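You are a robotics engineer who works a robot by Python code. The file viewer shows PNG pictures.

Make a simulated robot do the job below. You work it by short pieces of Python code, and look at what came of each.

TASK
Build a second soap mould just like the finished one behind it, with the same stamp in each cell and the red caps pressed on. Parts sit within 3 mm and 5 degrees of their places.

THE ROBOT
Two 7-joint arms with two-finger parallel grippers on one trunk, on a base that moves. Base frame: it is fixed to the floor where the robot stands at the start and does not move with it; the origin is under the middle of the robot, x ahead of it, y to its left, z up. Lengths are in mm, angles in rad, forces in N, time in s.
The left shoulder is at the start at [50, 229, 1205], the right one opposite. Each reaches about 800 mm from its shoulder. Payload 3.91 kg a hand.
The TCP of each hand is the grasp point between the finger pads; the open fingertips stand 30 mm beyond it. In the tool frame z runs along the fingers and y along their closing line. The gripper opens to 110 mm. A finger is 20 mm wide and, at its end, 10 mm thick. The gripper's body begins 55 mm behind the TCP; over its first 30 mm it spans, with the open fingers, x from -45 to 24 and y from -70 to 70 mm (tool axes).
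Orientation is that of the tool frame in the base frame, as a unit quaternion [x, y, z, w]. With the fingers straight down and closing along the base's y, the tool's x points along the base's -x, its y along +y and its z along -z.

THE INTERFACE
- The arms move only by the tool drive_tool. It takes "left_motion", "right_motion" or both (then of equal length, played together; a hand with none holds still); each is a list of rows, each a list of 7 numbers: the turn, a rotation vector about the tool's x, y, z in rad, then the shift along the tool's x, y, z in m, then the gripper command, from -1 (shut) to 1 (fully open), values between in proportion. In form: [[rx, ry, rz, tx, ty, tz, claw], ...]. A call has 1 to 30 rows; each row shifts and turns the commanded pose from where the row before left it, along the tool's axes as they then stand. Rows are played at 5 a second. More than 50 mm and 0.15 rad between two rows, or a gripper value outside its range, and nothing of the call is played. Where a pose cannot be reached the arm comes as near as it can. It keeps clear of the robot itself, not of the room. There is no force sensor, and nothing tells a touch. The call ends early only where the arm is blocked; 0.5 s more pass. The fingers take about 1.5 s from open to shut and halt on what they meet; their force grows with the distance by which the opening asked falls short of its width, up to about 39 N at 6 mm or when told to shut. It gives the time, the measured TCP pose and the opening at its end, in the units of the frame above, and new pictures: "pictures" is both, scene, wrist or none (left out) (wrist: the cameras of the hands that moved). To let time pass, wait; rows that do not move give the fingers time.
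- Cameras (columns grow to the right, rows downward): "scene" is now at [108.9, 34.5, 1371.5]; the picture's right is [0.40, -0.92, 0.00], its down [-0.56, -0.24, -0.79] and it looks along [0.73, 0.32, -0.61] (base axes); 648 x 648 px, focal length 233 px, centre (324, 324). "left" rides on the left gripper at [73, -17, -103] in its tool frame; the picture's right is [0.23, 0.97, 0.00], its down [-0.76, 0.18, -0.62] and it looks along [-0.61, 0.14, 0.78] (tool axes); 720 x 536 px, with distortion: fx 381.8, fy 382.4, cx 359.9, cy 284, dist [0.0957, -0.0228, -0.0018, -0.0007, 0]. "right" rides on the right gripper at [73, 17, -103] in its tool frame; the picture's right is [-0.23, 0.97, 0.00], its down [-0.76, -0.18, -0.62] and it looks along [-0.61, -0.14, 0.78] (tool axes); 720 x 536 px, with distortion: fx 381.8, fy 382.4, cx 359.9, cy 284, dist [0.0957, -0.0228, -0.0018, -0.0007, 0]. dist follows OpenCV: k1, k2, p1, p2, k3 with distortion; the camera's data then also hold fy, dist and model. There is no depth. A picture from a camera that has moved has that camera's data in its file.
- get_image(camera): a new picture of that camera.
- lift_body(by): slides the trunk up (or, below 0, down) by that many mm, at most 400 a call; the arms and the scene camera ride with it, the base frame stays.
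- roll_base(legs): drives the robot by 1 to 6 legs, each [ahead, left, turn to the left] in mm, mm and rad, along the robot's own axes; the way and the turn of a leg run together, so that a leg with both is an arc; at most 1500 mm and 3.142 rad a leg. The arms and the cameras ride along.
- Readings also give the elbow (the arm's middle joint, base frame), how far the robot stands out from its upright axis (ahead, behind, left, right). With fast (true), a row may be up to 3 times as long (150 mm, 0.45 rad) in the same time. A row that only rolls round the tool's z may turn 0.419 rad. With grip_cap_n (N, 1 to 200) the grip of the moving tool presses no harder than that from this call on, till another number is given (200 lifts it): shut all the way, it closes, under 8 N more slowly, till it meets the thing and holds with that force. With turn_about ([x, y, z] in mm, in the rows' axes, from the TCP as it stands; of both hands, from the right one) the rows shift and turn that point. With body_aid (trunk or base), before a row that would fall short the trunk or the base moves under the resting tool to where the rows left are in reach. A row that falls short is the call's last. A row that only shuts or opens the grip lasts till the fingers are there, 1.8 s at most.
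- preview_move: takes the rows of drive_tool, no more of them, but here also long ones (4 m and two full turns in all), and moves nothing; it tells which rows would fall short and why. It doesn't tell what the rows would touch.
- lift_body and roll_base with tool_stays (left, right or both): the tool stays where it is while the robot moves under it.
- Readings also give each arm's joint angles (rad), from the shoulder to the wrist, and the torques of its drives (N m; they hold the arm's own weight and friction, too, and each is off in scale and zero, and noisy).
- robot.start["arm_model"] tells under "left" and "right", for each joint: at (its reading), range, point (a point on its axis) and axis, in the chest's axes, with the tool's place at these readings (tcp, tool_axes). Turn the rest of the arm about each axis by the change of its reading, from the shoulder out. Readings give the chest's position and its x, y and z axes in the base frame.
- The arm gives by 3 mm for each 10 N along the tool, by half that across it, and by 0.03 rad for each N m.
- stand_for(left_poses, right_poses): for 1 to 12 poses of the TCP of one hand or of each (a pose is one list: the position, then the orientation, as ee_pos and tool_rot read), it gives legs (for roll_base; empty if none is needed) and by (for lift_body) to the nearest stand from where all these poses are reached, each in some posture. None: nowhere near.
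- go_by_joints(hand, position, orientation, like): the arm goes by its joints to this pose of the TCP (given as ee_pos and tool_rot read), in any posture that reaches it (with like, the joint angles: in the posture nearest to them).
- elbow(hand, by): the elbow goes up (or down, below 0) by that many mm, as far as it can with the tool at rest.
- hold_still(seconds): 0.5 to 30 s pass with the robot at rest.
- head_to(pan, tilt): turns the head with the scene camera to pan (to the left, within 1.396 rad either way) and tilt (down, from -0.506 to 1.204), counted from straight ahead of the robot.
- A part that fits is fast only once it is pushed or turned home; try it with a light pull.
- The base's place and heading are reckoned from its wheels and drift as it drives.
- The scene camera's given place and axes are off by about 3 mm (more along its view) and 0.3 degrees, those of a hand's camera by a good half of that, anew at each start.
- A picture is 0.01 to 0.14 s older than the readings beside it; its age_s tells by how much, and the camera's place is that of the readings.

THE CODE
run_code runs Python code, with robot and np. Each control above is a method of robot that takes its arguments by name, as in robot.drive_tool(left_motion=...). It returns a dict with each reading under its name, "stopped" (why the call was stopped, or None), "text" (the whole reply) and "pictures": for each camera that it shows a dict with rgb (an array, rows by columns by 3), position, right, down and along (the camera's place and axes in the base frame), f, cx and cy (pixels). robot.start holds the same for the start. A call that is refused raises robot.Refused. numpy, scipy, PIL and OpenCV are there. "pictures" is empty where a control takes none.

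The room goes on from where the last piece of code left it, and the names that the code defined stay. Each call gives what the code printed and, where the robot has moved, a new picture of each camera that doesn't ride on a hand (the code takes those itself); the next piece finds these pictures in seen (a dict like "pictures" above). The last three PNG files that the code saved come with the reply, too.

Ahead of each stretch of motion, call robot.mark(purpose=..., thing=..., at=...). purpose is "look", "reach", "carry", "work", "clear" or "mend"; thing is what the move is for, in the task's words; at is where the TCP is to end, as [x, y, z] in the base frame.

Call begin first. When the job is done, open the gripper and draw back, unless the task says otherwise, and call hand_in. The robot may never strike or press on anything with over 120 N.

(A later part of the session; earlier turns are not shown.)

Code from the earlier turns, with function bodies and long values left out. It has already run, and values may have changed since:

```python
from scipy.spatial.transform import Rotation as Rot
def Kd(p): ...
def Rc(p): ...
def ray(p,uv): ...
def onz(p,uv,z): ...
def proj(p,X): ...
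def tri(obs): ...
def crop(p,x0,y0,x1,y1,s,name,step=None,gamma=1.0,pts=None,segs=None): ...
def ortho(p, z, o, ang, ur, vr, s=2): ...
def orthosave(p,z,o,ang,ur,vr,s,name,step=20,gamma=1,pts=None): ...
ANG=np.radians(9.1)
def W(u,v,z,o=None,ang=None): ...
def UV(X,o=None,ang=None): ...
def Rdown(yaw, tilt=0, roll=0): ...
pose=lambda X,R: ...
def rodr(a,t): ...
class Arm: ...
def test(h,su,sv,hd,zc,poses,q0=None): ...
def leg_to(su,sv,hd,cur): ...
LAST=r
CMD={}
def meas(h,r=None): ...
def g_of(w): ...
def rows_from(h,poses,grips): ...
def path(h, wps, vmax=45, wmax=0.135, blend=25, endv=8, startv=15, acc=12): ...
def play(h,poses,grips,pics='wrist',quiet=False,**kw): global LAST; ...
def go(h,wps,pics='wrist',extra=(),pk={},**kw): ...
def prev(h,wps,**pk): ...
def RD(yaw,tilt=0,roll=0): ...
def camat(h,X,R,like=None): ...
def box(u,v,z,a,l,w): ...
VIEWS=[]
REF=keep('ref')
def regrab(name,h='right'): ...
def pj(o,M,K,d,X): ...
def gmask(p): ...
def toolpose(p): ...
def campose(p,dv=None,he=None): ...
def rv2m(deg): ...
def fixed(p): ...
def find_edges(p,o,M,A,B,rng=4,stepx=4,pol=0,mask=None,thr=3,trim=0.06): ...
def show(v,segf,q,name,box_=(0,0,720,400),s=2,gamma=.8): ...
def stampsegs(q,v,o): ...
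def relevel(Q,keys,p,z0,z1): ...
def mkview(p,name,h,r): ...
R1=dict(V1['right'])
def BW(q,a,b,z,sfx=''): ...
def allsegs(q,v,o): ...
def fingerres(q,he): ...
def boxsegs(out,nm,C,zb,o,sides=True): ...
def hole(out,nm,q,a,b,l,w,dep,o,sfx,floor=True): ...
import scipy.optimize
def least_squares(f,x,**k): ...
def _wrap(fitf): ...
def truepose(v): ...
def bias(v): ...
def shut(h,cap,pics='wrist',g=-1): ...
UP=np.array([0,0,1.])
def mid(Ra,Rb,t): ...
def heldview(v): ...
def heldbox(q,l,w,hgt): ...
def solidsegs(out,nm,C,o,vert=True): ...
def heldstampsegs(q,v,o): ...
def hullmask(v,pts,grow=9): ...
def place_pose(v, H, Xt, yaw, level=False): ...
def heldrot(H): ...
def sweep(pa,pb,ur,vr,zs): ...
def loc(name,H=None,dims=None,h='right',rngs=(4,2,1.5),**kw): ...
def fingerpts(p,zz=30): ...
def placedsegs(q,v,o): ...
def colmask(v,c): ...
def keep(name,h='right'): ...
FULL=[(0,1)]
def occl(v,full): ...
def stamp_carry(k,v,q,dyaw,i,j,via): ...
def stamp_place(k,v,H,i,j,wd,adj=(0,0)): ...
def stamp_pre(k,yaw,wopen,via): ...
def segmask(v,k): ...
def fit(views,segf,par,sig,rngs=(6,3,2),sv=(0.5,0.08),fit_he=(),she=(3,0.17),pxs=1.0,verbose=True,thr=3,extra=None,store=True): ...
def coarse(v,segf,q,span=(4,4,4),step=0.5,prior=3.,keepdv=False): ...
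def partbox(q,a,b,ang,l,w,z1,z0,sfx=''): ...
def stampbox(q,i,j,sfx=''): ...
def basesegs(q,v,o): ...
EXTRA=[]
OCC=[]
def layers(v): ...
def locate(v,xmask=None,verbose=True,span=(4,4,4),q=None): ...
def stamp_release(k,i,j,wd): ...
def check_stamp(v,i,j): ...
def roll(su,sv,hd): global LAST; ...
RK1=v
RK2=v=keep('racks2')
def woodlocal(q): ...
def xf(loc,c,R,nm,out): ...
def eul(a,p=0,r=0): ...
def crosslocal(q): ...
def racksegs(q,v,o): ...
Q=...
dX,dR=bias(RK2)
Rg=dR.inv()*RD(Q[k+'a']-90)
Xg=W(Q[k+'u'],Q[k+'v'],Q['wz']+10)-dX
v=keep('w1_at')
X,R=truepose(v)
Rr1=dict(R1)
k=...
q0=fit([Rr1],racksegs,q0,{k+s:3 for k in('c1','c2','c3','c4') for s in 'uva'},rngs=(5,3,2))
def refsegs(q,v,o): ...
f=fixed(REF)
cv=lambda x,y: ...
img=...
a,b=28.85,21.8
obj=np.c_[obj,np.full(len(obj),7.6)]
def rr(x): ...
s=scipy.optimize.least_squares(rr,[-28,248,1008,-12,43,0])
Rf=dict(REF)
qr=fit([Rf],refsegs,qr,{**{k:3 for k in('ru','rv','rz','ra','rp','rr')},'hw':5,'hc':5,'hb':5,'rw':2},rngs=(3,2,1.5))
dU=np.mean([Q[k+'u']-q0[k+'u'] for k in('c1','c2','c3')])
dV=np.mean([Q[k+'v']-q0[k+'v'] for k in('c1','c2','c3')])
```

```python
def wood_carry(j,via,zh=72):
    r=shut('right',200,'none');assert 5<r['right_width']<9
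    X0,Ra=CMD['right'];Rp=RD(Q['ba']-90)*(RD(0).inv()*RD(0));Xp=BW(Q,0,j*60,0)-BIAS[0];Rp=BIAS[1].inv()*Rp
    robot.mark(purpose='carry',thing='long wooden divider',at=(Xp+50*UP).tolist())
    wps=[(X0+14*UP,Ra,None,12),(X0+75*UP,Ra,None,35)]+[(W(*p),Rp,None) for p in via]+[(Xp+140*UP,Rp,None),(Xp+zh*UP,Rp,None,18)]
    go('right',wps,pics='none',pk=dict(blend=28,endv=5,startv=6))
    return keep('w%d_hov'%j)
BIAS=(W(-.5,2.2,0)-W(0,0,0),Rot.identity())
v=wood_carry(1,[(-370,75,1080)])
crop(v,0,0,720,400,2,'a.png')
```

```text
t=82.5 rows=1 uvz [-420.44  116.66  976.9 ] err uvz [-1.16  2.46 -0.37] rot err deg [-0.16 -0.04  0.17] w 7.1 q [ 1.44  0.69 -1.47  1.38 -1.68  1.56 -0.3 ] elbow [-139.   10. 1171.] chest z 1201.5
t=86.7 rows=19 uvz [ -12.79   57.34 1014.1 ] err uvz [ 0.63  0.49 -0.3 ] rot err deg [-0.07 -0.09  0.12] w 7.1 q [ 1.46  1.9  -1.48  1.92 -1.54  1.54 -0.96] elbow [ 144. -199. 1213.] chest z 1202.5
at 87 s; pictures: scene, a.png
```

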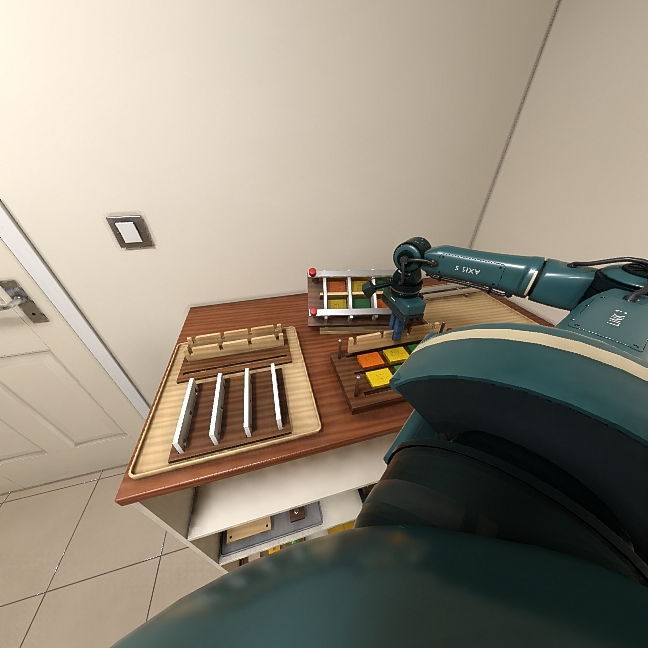

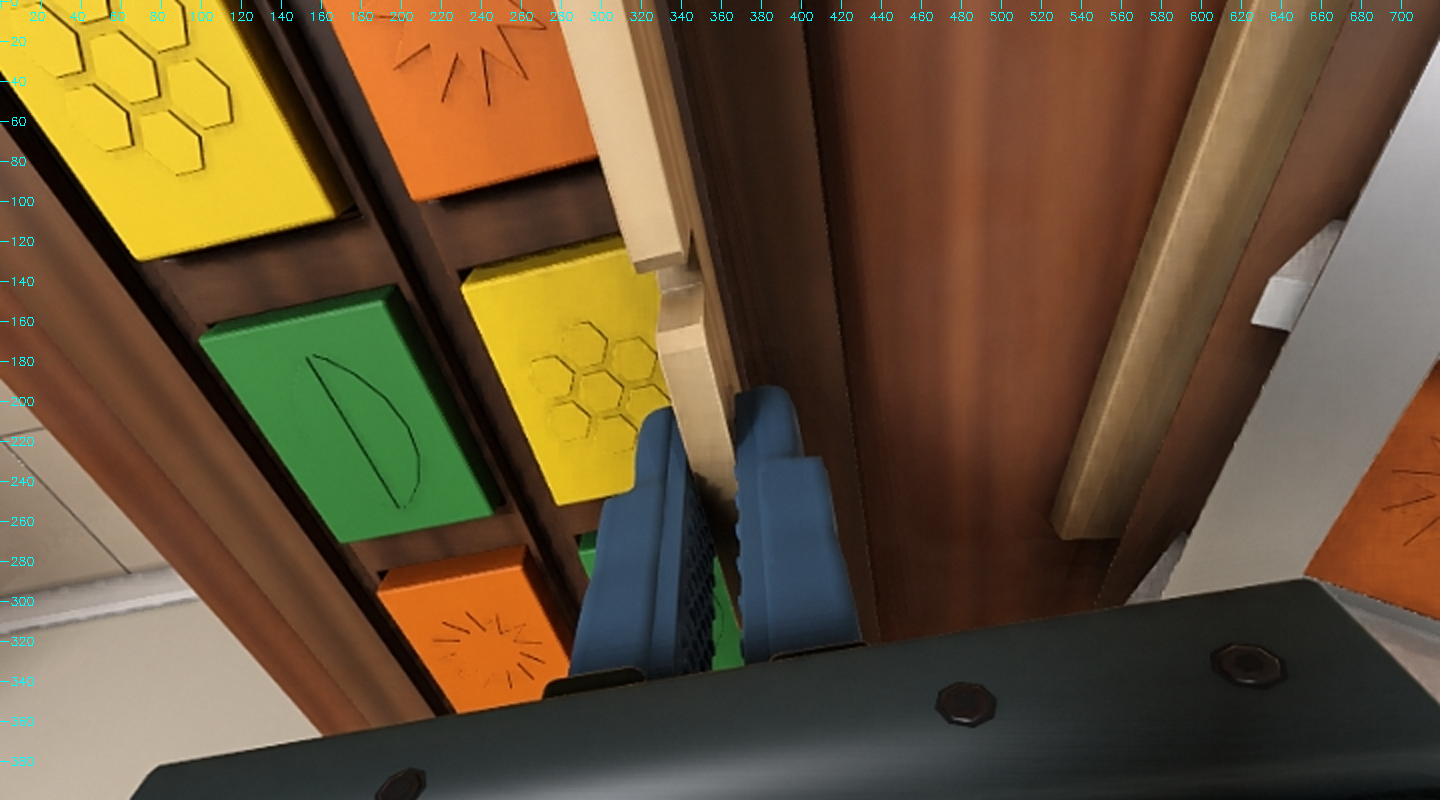

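```python
def heldwoodsegs(q,v,o):
    loc={k:e for k,e in woodlocal(q).items() if k[1] in '12'};t=q['wt']/2
    loc['bot']=(np.array([-100,t,-q['wh']]),np.array([0,t,-q['wh']]))
    if not v.get('bot'): loc.pop('bot')
    out={};xf(loc,np.array([q['hu'],q['hv'],q['hz']]),eul(q['ha'],q['hp'],q['hr']),'h',out);return out
def heldwoodbox(H,hgt=None): return heldbox(H,Q['wl'],Q['wt'],hgt or Q['wh'])
def densehull(hv,C,grow=9):
    o,M=campose(hv);pts=np.concatenate([C[a]+np.linspace(0,1,40)[:,None]*(C[b]-C[a]) for a,b in[(0,1),(1,2),(2,3),(3,0),(4,5),(5,6),(6,7),(7,4)]])
    c=(pts-o)@M.T;return hullmask(hv,pts[(c[:,2]>10)&(np.linalg.norm(c[:,:2],axis=1)<1.7*c[:,2])],grow)
def gmask2(p):
    m=gmask(p);return m
Q['wh']=45
hv=heldview(v)
H=fit([hv],heldwoodsegs,{**Q,'hu':0,'hv':1.9,'hz':-9.5,'ha':90,'hp':0,'hr':0},{'hu':.7,'hv':2,'hz':1,'ha':.5,'hp':.3},rngs=(4,2,1.5))
hv['bot']=1;show(hv,heldwoodsegs,H,'a.png',(260,0,400,260),5);hv['bot']=0
locate(v,densehull(hv,heldwoodbox(H)),span=(6,6,3))
show(v,basesegs,Q,'b.png')
```

```text
hu=0.38±0.19 hv=2.15±0.23 hz=-10.09±0.66 ha=89.88±0.17 hp=0.12±0.29
   held 74 med 0.19 dv [-0.  0.  0. -0.  0.  0.]
w1_hov score 0.77 n 487 med 0.17 dv [ 1.69  0.39 -0.62 -0.12  0.11  0.1 ] bias [ 0.71  2.39 -0.27] [-0.19  0.05  0.23]
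at 87 s; pictures: a.png, b.png
```

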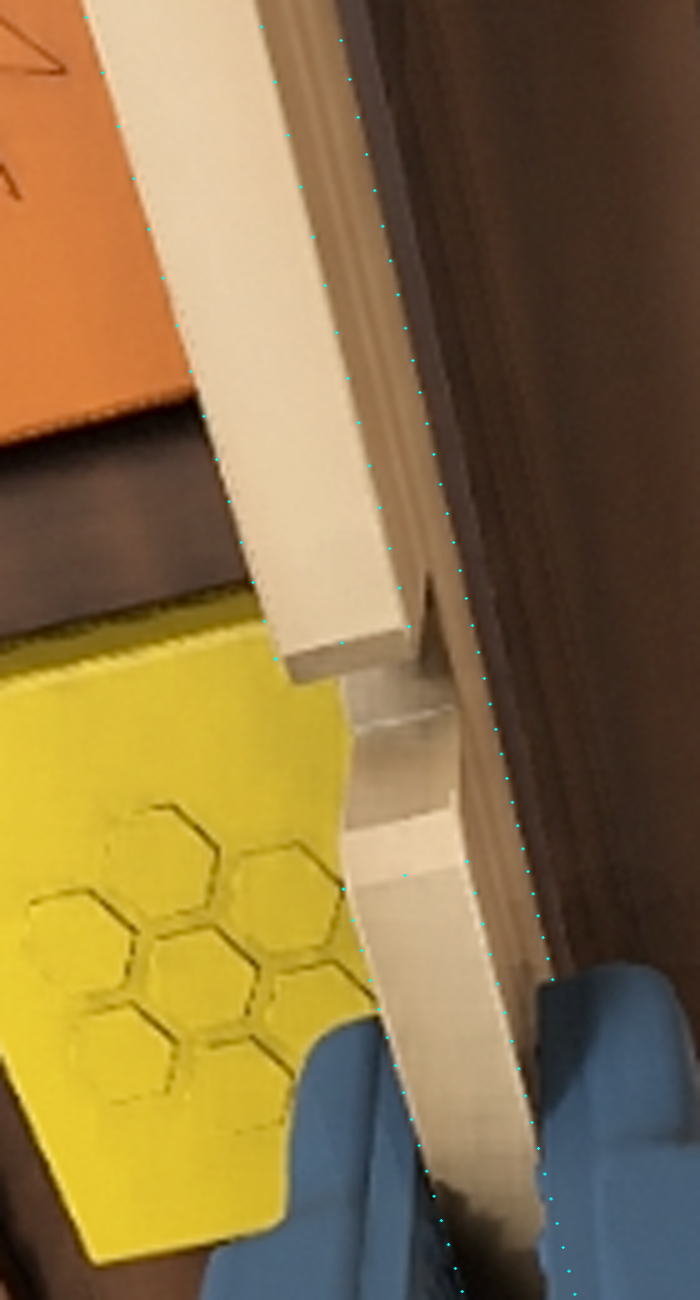

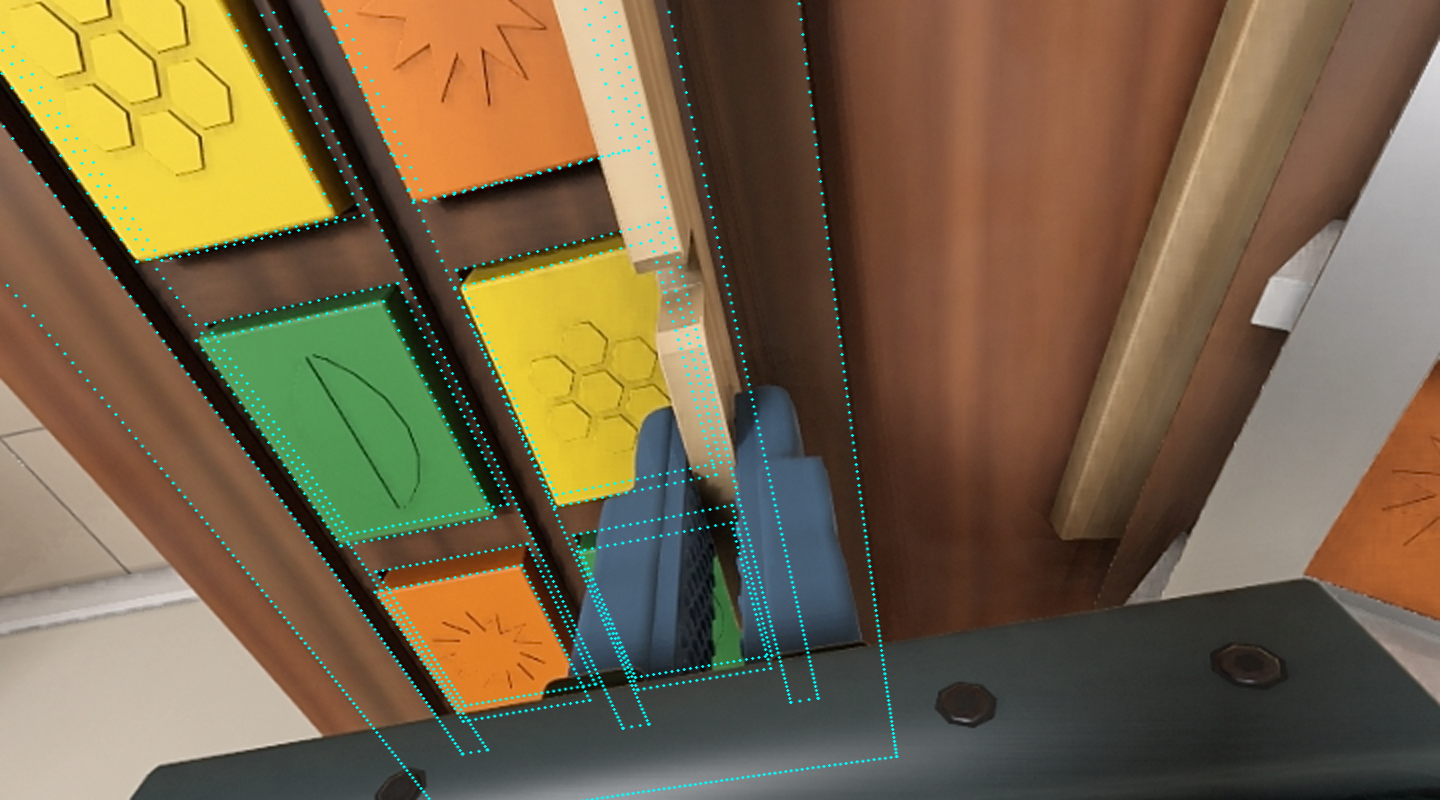

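```python
def locate(v,xmask=None,verbose=True,span=(4,4,4),q=None):
    q=q or Q;v['base']=v.get('base','');v['sv']=(2,2,2,.15,.15,.4);v.setdefault('full',list(FULL));v['dv']=np.zeros(6);v['xmask']=xmask
    layers(v);c=coarse(v,basesegs,q,span);layers(v)
    fit([v],basesegs,q,{},rngs=(2.5,1.5),verbose=False)
    if verbose: print(v['name'],'score',c[1],'n',v['res'].size,'med %.2f'%np.median(abs(v['res'])),'dv',v['dv'],'bias',UV(W(0,0,0)+bias(v)[0]),np.degrees(bias(v)[1].as_rotvec()))
def inbase(X):
    d=UV(X)-[Q['bu'],Q['bv'],Q['bz']];return d@eul(Q['ba'])
def heldpts(v,H,pts):
    X,R=truepose(v);P_=np.array([H['hu'],H['hv'],H['hz']])+np.array(pts,float)@eul(H['ha'],H['hp'],H['hr']).T
    return np.array([inbase(X+(R*RD(0).inv()).apply(W(*p)-W(0,0,0))) for p in P_])
def wood_state(name,H,j,refit=True):
    v=keep(name);hv=heldview(v)
    H2=fit([hv],heldwoodsegs,H,{'hu':.3,'hv':.5,'hz':.5,'ha':.2,'hp':1},rngs=(3,1.5),verbose=False)
    locate(v,densehull(hv,heldwoodbox(H)))
    e=heldpts(v,H,[[-126.7,0,-Q['wh']],[0,0,-Q['wh']],[126.7,0,-Q['wh']]])-[[-126.7,j*60,0],[0,j*60,0],[126.7,j*60,0]]
    print('bottom left/mid/right',e.round(2).tolist(),'slip',np.array([H2[s]-H[s] for s in('hu','hv','hz','ha','hp')]),'tq',LAST['right_joint torques'])
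    crop(v,240,0,480,260,4,'a.png',gamma=.55);return v,e,H2
locate(v,densehull(hv,heldwoodbox(H)),span=(6,6,3));H['ha']=89.92
Xc,Rc_=place_pose(v,H,BW(Q,0,60,Q['wh']+3),Q['ba'],level=True);print(UV(Xc)-UV(CMD['right'][0]),np.degrees((Rc_*CMD['right'][1].inv()).as_rotvec()))
play('right',[(Xc+z*UP,Rc_) for z in(9,5,2,0)],[-1]*4,pics='none')
v,e,H2=wood_state('w1_h2',H,1)
```

```text
w1_hov score 0.77 n 485 med 0.17 dv [ 1.7   0.43 -0.63 -0.13  0.12  0.12] bias [ 0.68  2.41 -0.28] [-0.2   0.05  0.24]
[ -3.32   0.16 -13.62] [ 0.32 -0.03 -0.16]
t=87.8 rows=4 uvz [ -18.48   56.63 1001.8 ] err uvz [-1.74 -0.38  1.02] rot err deg [ 0.    0.06 -0.21] w 7.1 q [ 1.44  1.9  -1.51  1.93 -1.55  1.49 -0.94] elbow [ 144. -196. 1212.] chest z 1202.5
w1_h2 score 0.8 n 489 med 0.20 dv [ 1.47  1.12 -1.23 -0.11  0.05  0.22] bias [-1.75  1.83 -0.04] [-0.07  0.06 -0.06]
bottom left/mid/right [[-2.57, 0.11, 3.53], [-2.57, -0.56, 3.24], [-2.57, -1.24, 2.94]] slip [ 0.04  0.11 -0.    0.02  0.56] tq [1.73, -0.09, 5.99, 1.28, 0.06, 0.23, 0.04]
at 88 s; pictures: scene, a.png
```

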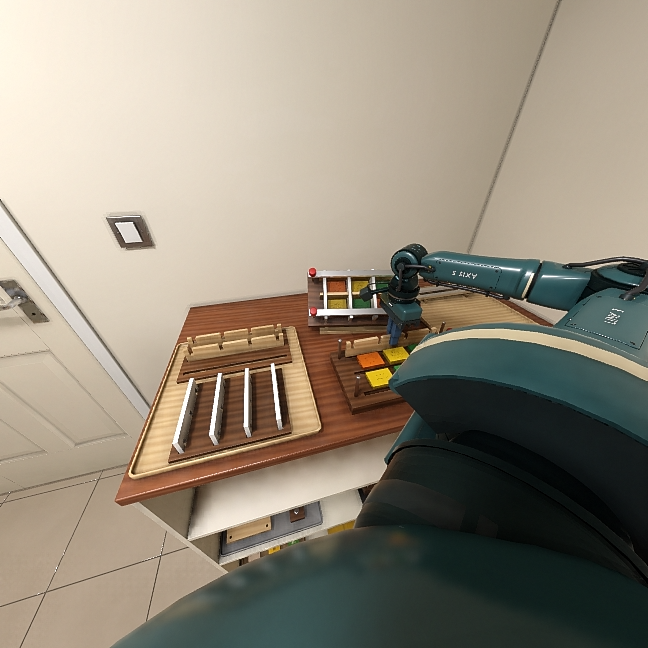

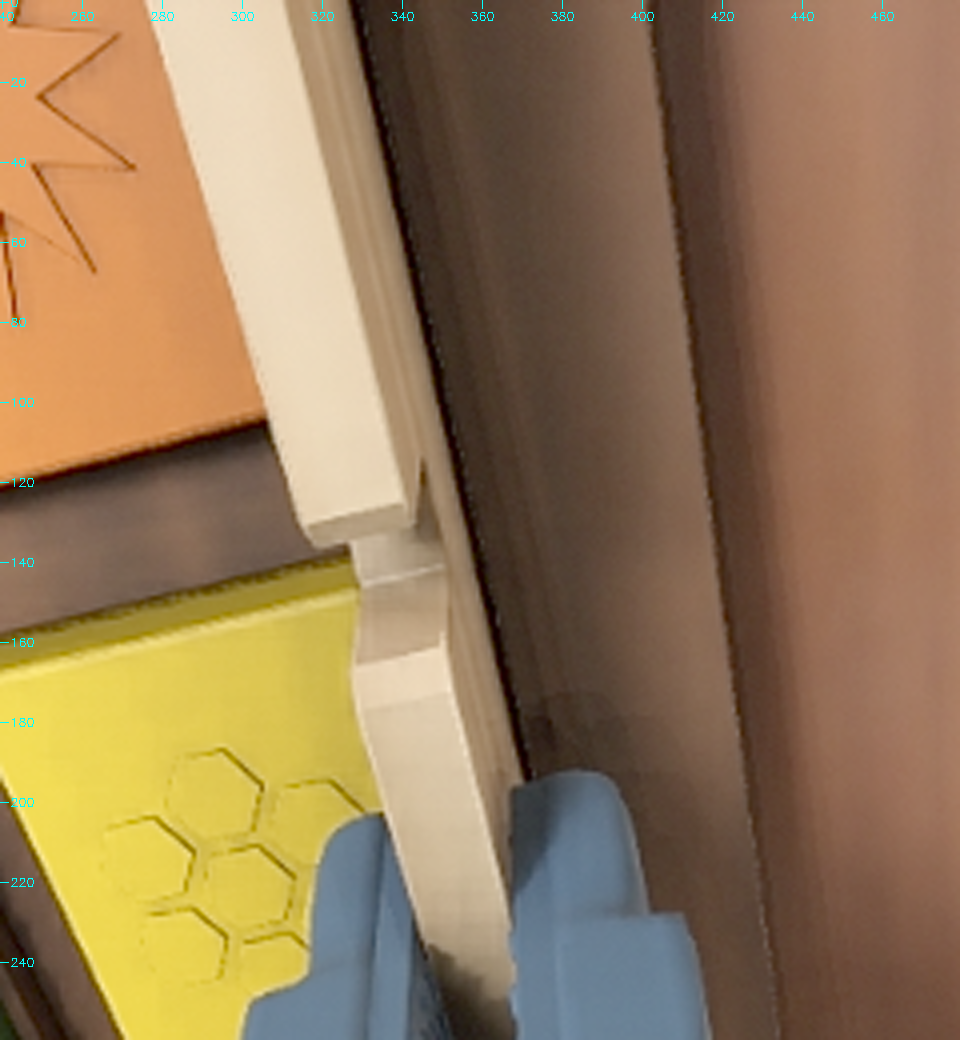

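```python
def wood_goto(v,H,j,zb,du=0,dv=0,pitch=0):
    Xc,Rc_=place_pose(v,H,BW(Q,du,j*60+dv,Q['wh']+zb),Q['ba'],level=True)
    print('corr',UV(Xc)-UV(CMD['right'][0]),np.degrees((Rc_*CMD['right'][1].inv()).as_rotvec()));return Xc,Rc_
def lerp(h,Xc,Rc_,ts):
    X0,Ra=CMD[h];return [(X0+t*(Xc-X0),mid(Ra,Rc_,t)) for t in ts]
Xc,Rc_=wood_goto(v,H,1,2.0)
play('right',lerp('right',Xc,Rc_,(.6,1)),[-1]*2,pics='none')
v,e,H2=wood_state('w1_h3',H,1)
```

```text
corr [ 2.43  0.58 -1.24] [-0.14 -0.    0.31]
t=88.5 rows=2 uvz [-15.48  58.28 999.5 ] err uvz [-1.17  0.68 -0.04] rot err deg [ 0.22 -0.01  0.13] w 7.1 q [ 1.44  1.9  -1.51  1.92 -1.55  1.48 -0.96] elbow [ 145. -196. 1215.] chest z 1202.5
w1_h3 score 0.81 n 482 med 0.20 dv [ 0.66  0.73 -0.66 -0.12  0.03  0.08] bias [-1.54  1.13 -0.06] [0.09 0.03 0.14]
bottom left/mid/right [[0.06, -1.08, 2.32], [0.06, -0.63, 1.98], [0.06, -0.19, 1.63]] slip [ 0.03  0.11 -0.01  0.02  0.53] tq [1.32, 0.17, 6.61, 0.28, 0.03, 0.3, -0.04]
at 89 s; pictures: scene, a.png
```

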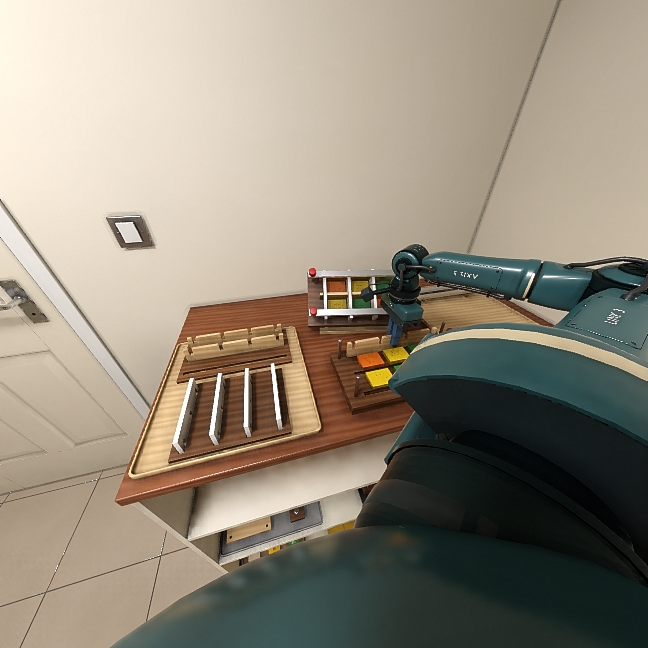

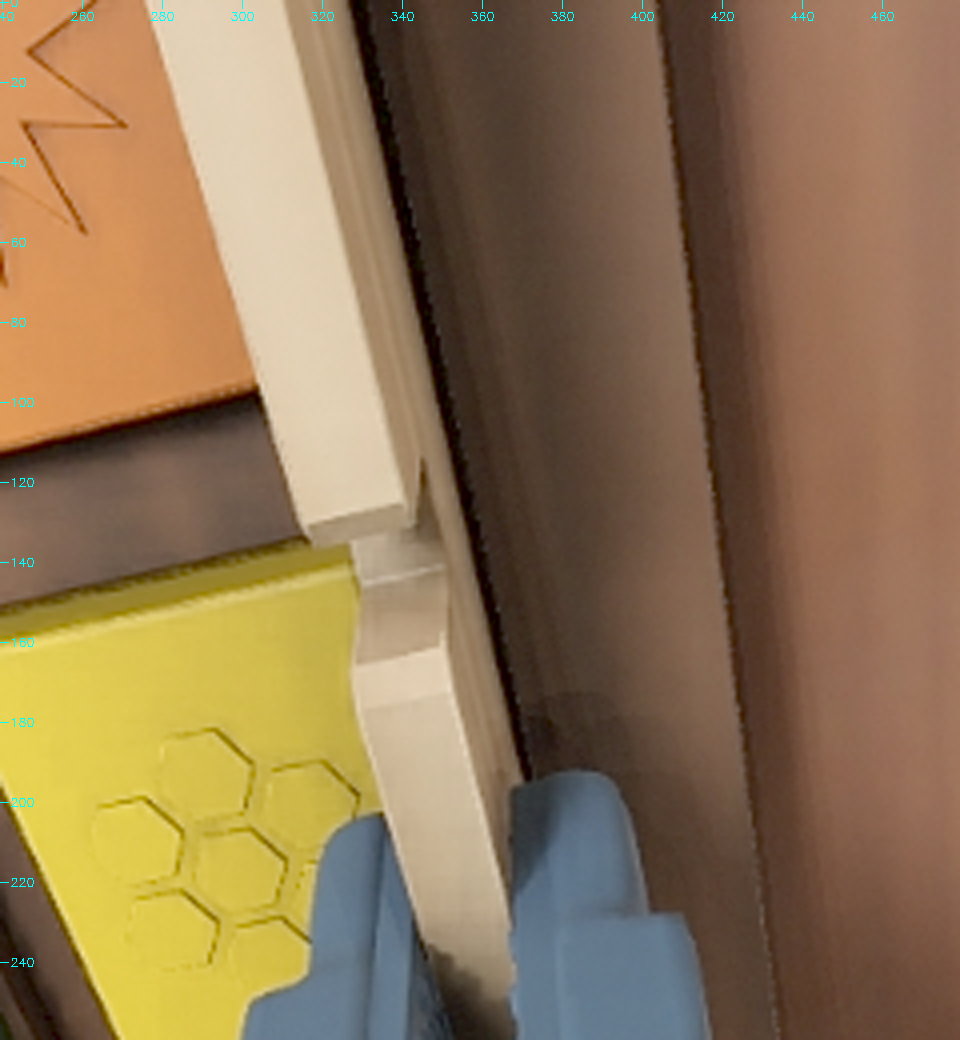

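```python
Xc,Rc_=wood_goto(v,H,1,-2.0)
play('right',[(Xc+3.2*UP,Rc_),(Xc+1.6*UP,Rc_),(Xc,Rc_)],[-1]*3,pics='none')
v,e,H2=wood_state('w1_h4',H,1)
```

```text
corr [-0.21  0.69 -3.98] [-0.16  0.03 -0.2 ]
t=89.4 rows=3 uvz [-15.11  58.02 995.1 ] err uvz [-0.6  -0.27 -0.45] rot err deg [-0.04  0.17  0.01] w 7.1 q [ 1.43  1.89 -1.52  1.92 -1.56  1.48 -0.95] elbow [ 142. -194. 1213.] chest z 1202.5
w1_h4 score 0.84 n 479 med 0.20 dv [ 1.18  1.16 -0.94 -0.21  0.03  0.17] bias [-1.61  1.62 -0.5 ] [-0.3   0.13  0.23]
bottom left/mid/right [[0.29, 0.14, -3.25], [0.29, 0.34, -2.42], [0.29, 0.53, -1.6]] slip [ 0.03  0.11 -0.01  0.02  0.55] tq [1.76, 0.25, 6.15, 0.69, 0.03, 0.06, -0.09]
at 89 s; pictures: scene, a.png
```

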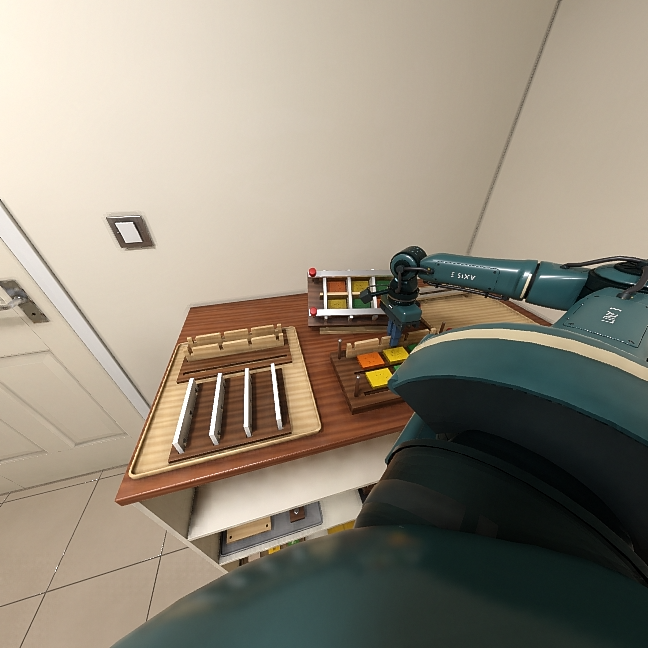

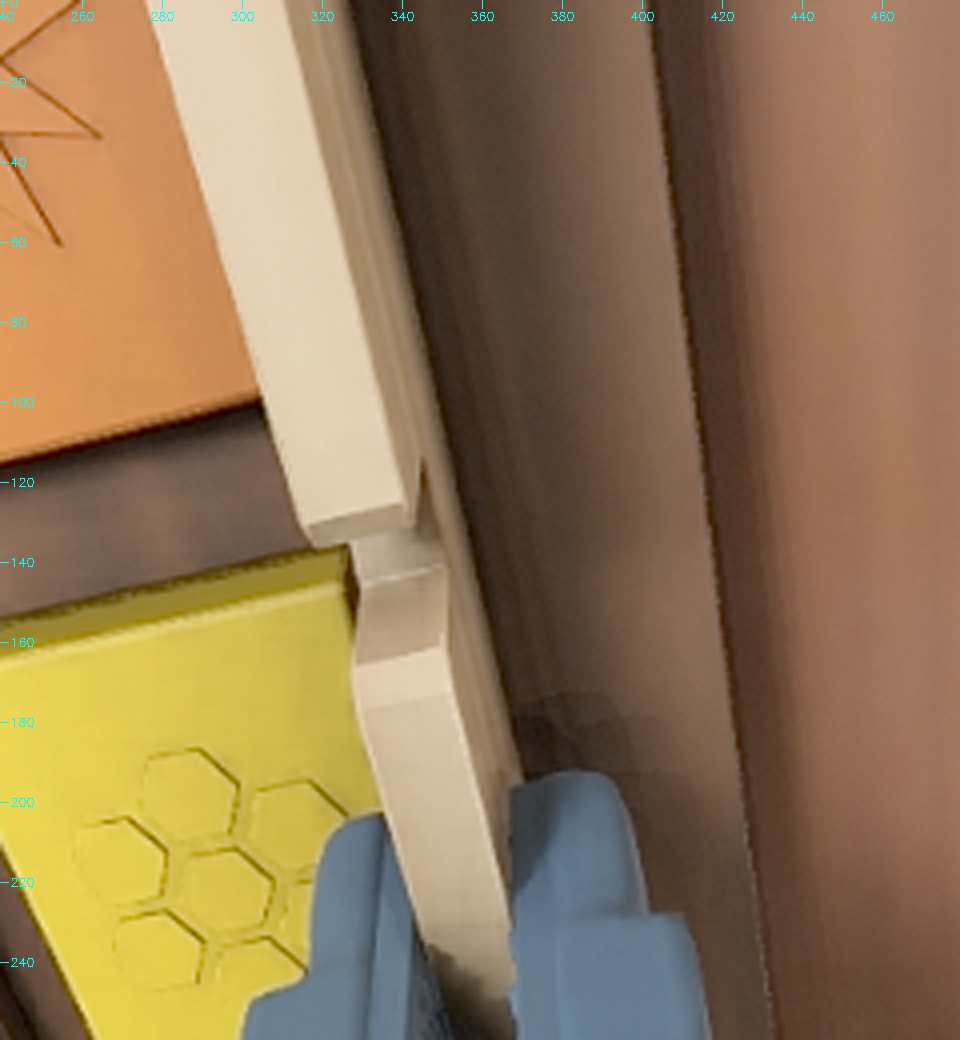

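```python
Xc,Rc_=wood_goto(v,H,1,-7.5,dv=.1,du=.1)
play('right',lerp('right',Xc,Rc_,(.4,.8,1)),[-1]*3,pics='none')
v,e,H2=wood_state('w1_h5',H,1)
```

```text
corr [ 0.17 -0.39 -5.06] [ 0.39 -0.1  -0.09]
t=90.4 rows=3 uvz [-14.37  57.6  993.1 ] err uvz [-0.03 -0.3   2.61] rot err deg [-0.24 -0.04  0.1 ] w 7.1 q [ 1.42  1.9  -1.53  1.92 -1.56  1.46 -0.96] elbow [ 142. -196. 1216.] chest z 1202.5
w1_h5 score 0.84 n 479 med 0.21 dv [ 1.19  1.28 -1.26 -0.2   0.06  0.17] bias [-1.3   1.9   1.27] [-0.43  0.09  0.3 ]
bottom left/mid/right [[0.54, 0.22, -6.01], [0.54, 0.39, -5.73], [0.54, 0.57, -5.44]] slip [ 0.03  0.12 -0.02  0.01  0.61] tq [0.69, -0.36, 5.59, 0.57, 0.12, 0.09, -0.04]
at 90 s; pictures: scene, a.png
```

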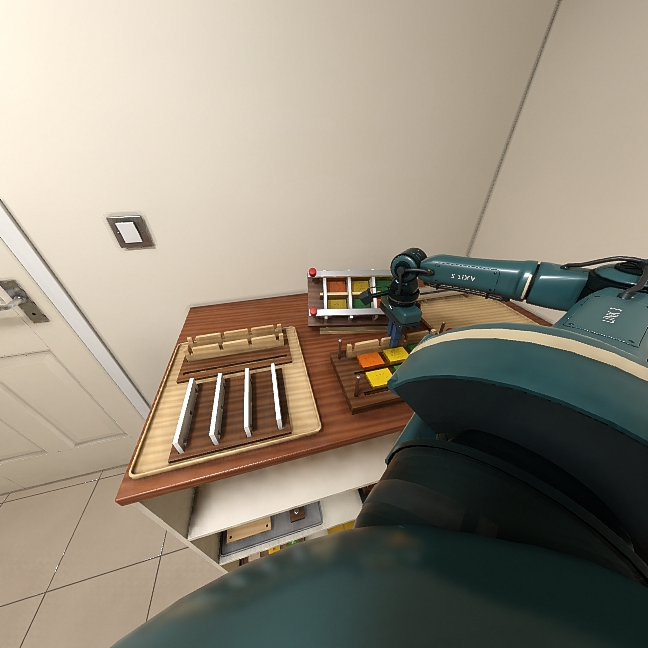

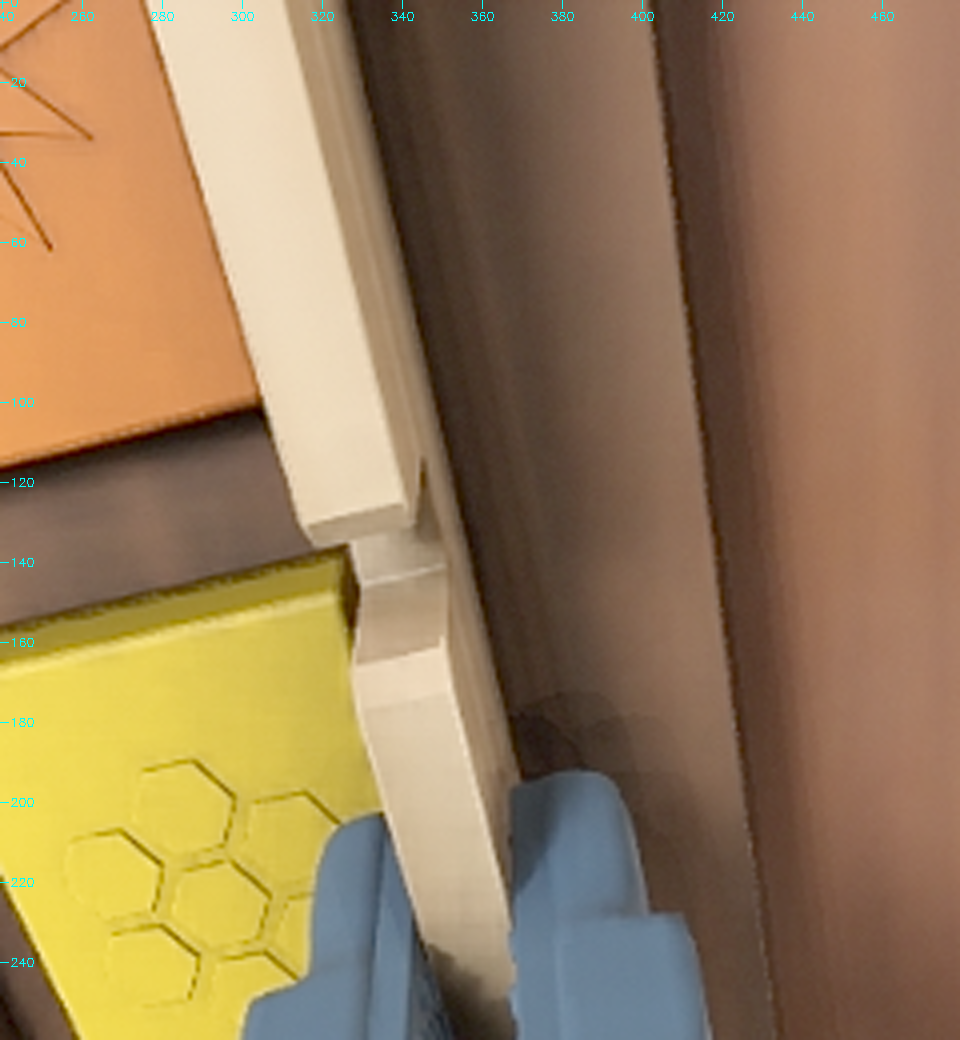

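```python
WOODS={}
def wood_release(j,e):
    Q.update({'W%du'%j:e[1,0],'W%dv'%j:e[1,1],'W%da'%j:np.degrees((e[2,1]-e[0,1])/253.4)});WOODS[j]=True
    X0,Ra=CMD['right'];robot.mark(purpose='clear',thing='long wooden divider',at=(X0+55*UP).tolist())
    play('right',[(X0+1.2*UP,Ra)]*2,[g_of(24)]*2,'none')
    v=keep('w%d_rel'%j);crop(v,240,0,480,260,4,'b.png',gamma=.55);return v
def wood_reach(k,via,woods):
    X0,Ra=CMD['right'];Rg=RD(Q[k+'a']-90);Xg=W(Q[k+'u'],Q[k+'v'],Q['wz']+10)-(W(-.8,2.1,0.3)-W(0,0,0))
    robot.mark(purpose='reach',thing='long wooden divider',at=Xg.tolist())
    go('right',[(X0+62*UP,Ra,None)]+[(W(*p),Rg,g_of(26)) for p in via]+[(Xg+72*UP,Rg,g_of(26)),(Xg+36*UP,Rg,None,25)],pics='none',pk=dict(blend=25,endv=8))
    v=keep(k+'_pre');v['woods']=woods;v['whites']=['c2','c3'];v['sv']=(1.5,.15);print(coarse(v,racksegs,Q));fit([v],racksegs,Q,{},rngs=(2.5,1.5))
    X,R=truepose(v);print('TCP rel',UV(X)-[Q[k+'u'],Q[k+'v'],Q['wz']],np.degrees((R*RD(Q[k+'a']-90).inv()).as_rotvec()));show(v,racksegs,Q,'a.png');return v
vr=wood_release(1,e)
v=wood_reach('w2',[(-215,75,1055)],['w2','w3'])
```

```text
t=91.0 rows=2 uvz [-15.    58.71 991.7 ] err uvz [-0.66  0.81  0.01] rot err deg [ 0.24 -0.    0.17] w 24.0 q [ 1.42  1.9  -1.53  1.92 -1.55  1.45 -0.96] elbow [ 142. -196. 1213.] chest z 1202.4
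t=94.3 rows=14 uvz [-418.21  161.58 1013.8 ] err uvz [-0.31 -0.47 -0.14] rot err deg [-0.09  0.07  0.06] w 26.0 q [ 1.49  0.64 -1.45  1.15 -1.66  1.62 -0.46] elbow [-160.   10. 1192.] chest z 1210.6
(array([ 0. , -1. , -0.5]), 0.92)

   w2_pre 368 med 0.08 dv [ 0.16 -0.74  0.02 -0.02  0.11  0.  ]
TCP rel [ 1.71 -2.83 45.74] [-0.1   0.22 -0.01]
at 94 s; pictures: scene, b.png, a.png
```

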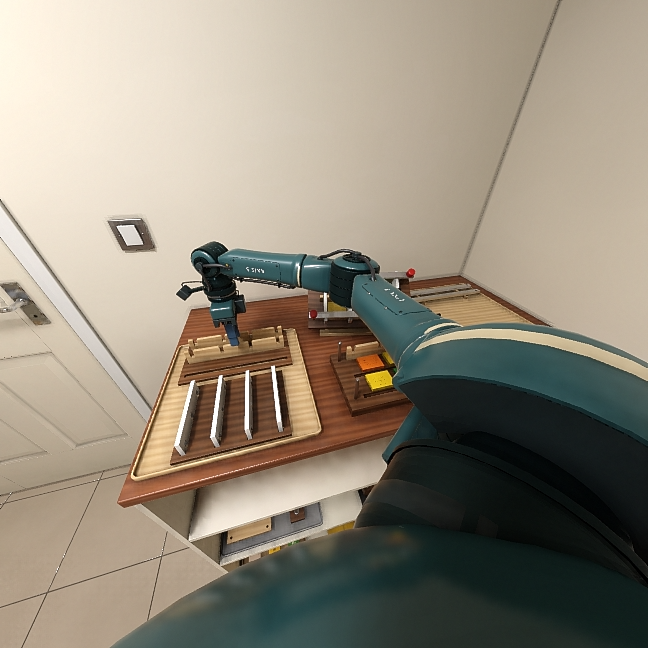

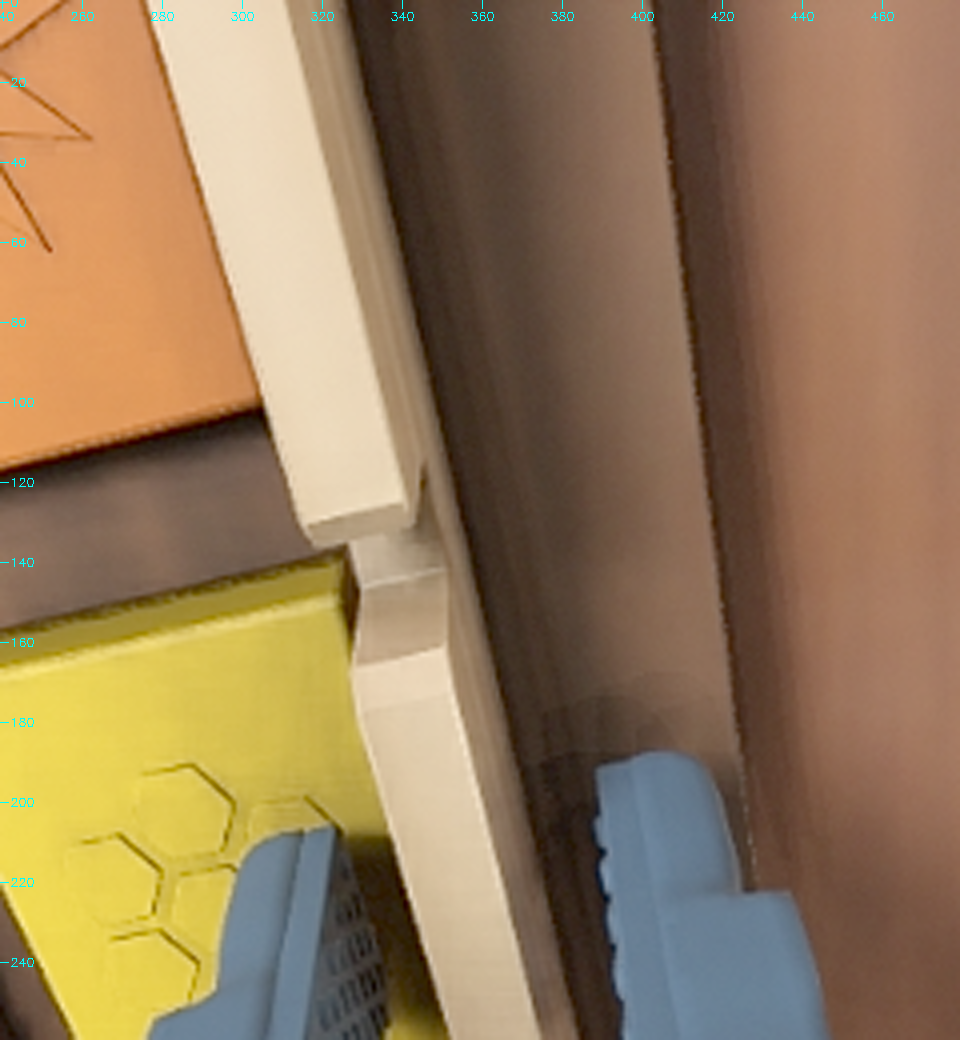

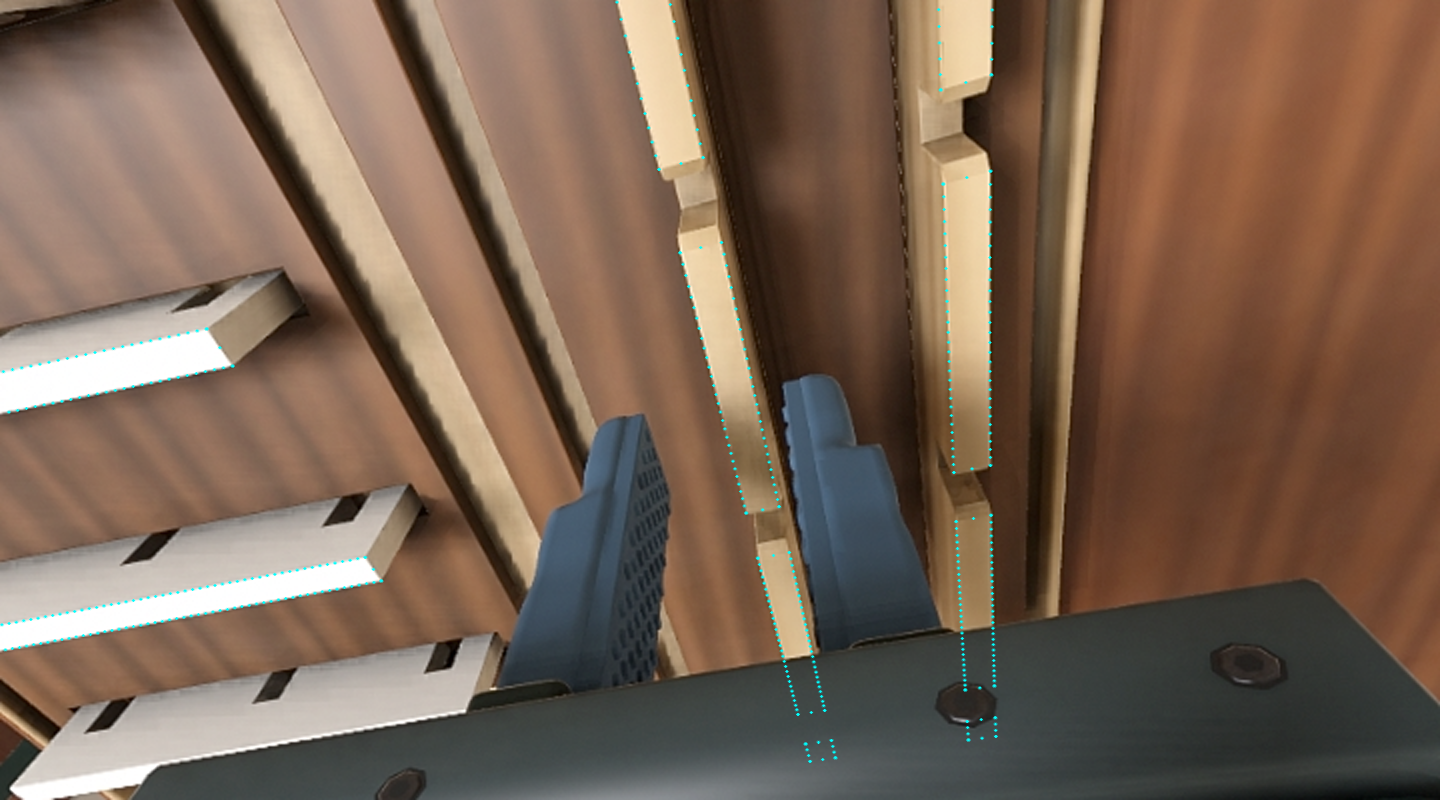

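```python
def wood_down(k,v,woods):
    dX,dR=bias(v);Rg=dR.inv()*RD(Q[k+'a']-90);Xg=W(Q[k+'u'],Q[k+'v']+.3,Q['wz']+10)-dX
    go('right',[(Xg+18*UP,Rg,None,16),(Xg,Rg,None,12)],pics='none',pk=dict(blend=6,endv=5))
    v=keep(k+'_at');v['woods']=woods;v['whites']=['c2','c3'];v['sv']=(1.5,.15);coarse(v,racksegs,Q);fit([v],racksegs,Q,{},rngs=(2.5,1.5))
    X,R=truepose(v);rel=UV(X)-[Q[k+'u'],Q[k+'v'],Q['wz']];rr_=np.degrees((R*RD(Q[k+'a']-90).inv()).as_rotvec());print('TCP rel',rel,rr_)
    G=RD(0)*R.inv()*Rot.from_euler('z',ANG-np.pi/2)*Rot.from_euler('z',Q[k+'a'],degrees=True);G=Rot.from_euler('z',-(ANG-np.pi/2))*G
    a,r_,p_=G.as_euler('zyx',degrees=True);print('expected hold',a,p_,r_)
    return v,rel,{'hu':.3,'hv':-rel[0],'hz':-rel[2],'ha':90,'hp':p_,'hr':0}
def woodplaced(out,q,v,o):
    for j in v.get('woods_in',[]):
        R=eul(q['W%da'%j])
        for k,e in woodlocal(q).items(): out['W%d'%j+k]=tuple(BW(q,*(np.array([q['W%du'%j],j*60+q['W%dv'%j],q['hw']])+R@p),v['base']) for p in e[:2])
def woodocc(q,v): return [(2,partbox(q,q['W%du'%j],j*60+q['W%dv'%j],q['W%da'%j],q['wl'],q['wt'],q['hw'],0,v['base'])) for j in v.get('woods_in',[])]
Q['hw']=39.3;OCC[:]=[woodocc];EXTRA[:]=[]
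def wood_hover(v,H0,j):
    hv=heldview(v);v['woods_in']=list(WOODS)
    H=fit([hv],heldwoodsegs,{**Q,**H0},{'hu':.5,'hv':1.5,'hz':.5,'ha':.15,'hp':.15},rngs=(4,2,1.5))
    locate(v,densehull(hv,heldwoodbox(H)),span=(5,5,3));show(v,basesegs,Q,'b.png')
    print('bottom',(heldpts(v,H,[[-126.7,0,-45],[0,0,-45],[126.7,0,-45]])-[[-126.7,j*60,0],[0,j*60,0],[126.7,j*60,0]]).round(2).tolist());return H
def wood_state(name,H,j):
    v=keep(name);hv=heldview(v);v['woods_in']=list(WOODS)
    H2=fit([hv],heldwoodsegs,H,{'hu':.3,'hv':.5,'hz':.5,'ha':.2,'hp':1},rngs=(3,1.5),verbose=False)
    locate(v,densehull(hv,heldwoodbox(H)))
    e=heldpts(v,H,[[-126.7,0,-45],[0,0,-45],[126.7,0,-45]])-[[-126.7,j*60,0],[0,j*60,0],[126.7,j*60,0]]
    print('bottom left/mid/right',e.round(2).tolist(),'slip',np.array([H2[s]-H[s] for s in('hu','hv','hz','ha','hp')]),'tq',LAST['right_joint torques'])
    crop(v,240,0,480,260,4,'a.png',gamma=.55);return v,e,H2
v,rel,H0=wood_down('w2',v,['w2','w3'])
assert abs(rel[1])<1.6
BIAS=(W(.5,1.5,0)-W(0,0,0),Rot.identity())
v=wood_carry(0,[(-365,70,1080)],zh=66)
H=wood_hover(v,H0,0)
```

```text
t=95.4 rows=3 uvz [-420.85  165.34  978.1 ] err uvz [-1.24  0.17 -0.09] rot err deg [-0.11  0.38  0.05] w 26.0 q [ 1.44  0.61 -1.46  1.11 -1.68  1.55 -0.48] elbow [-160.    6. 1178.] chest z 1210.6

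   w2_at 334 med 0.16 dv [-0.06 -0.1   0.06 -0.    0.09 -0.02]
TCP rel [-1.7   0.55  9.83] [-0.06  0.26 -0.01]
expected hold 90.00789881884091 -0.022359572349435097 0.2676167361839437
t=96.1 rows=1 uvz [-420.78  165.13  977.9 ] err uvz [-1.17 -0.04 -0.29] rot err deg [-0.24 -0.12  0.05] w 7.1 q [ 1.44  0.62 -1.47  1.12 -1.69  1.55 -0.47] elbow [-160.    6. 1178.] chest z 1210.6
t=100.5 rows=20 uvz [ -14.09    0.54 1008.9 ] err uvz [0.04 2.98 0.5 ] rot err deg [-0.09  0.07 -0.13] w 7.1 q [ 1.52  2.06 -1.59  2.13 -1.58  1.51 -0.9 ] elbow [ 157. -245. 1216.] chest z 1210.6
hu=0.39±0.13 hv=2.10±0.17 hz=-10.04±0.43 ha=89.98±0.11 hp=0.01±0.15
   held 74 med 0.23 dv [-0.  0.  0. -0.  0.  0.]
w0_hov score 0.64 n 360 med 0.23 dv [ 0.55  0.72 -1.19  0.04  0.11  0.15] bias [-0.42  3.4  -0.7 ] [-0.02  0.15  0.01]
bottom [[1.2, 1.38, 10.23], [1.2, 1.36, 10.26], [1.2, 1.35, 10.28]]
at 101 s; pictures: scene, b.png
```

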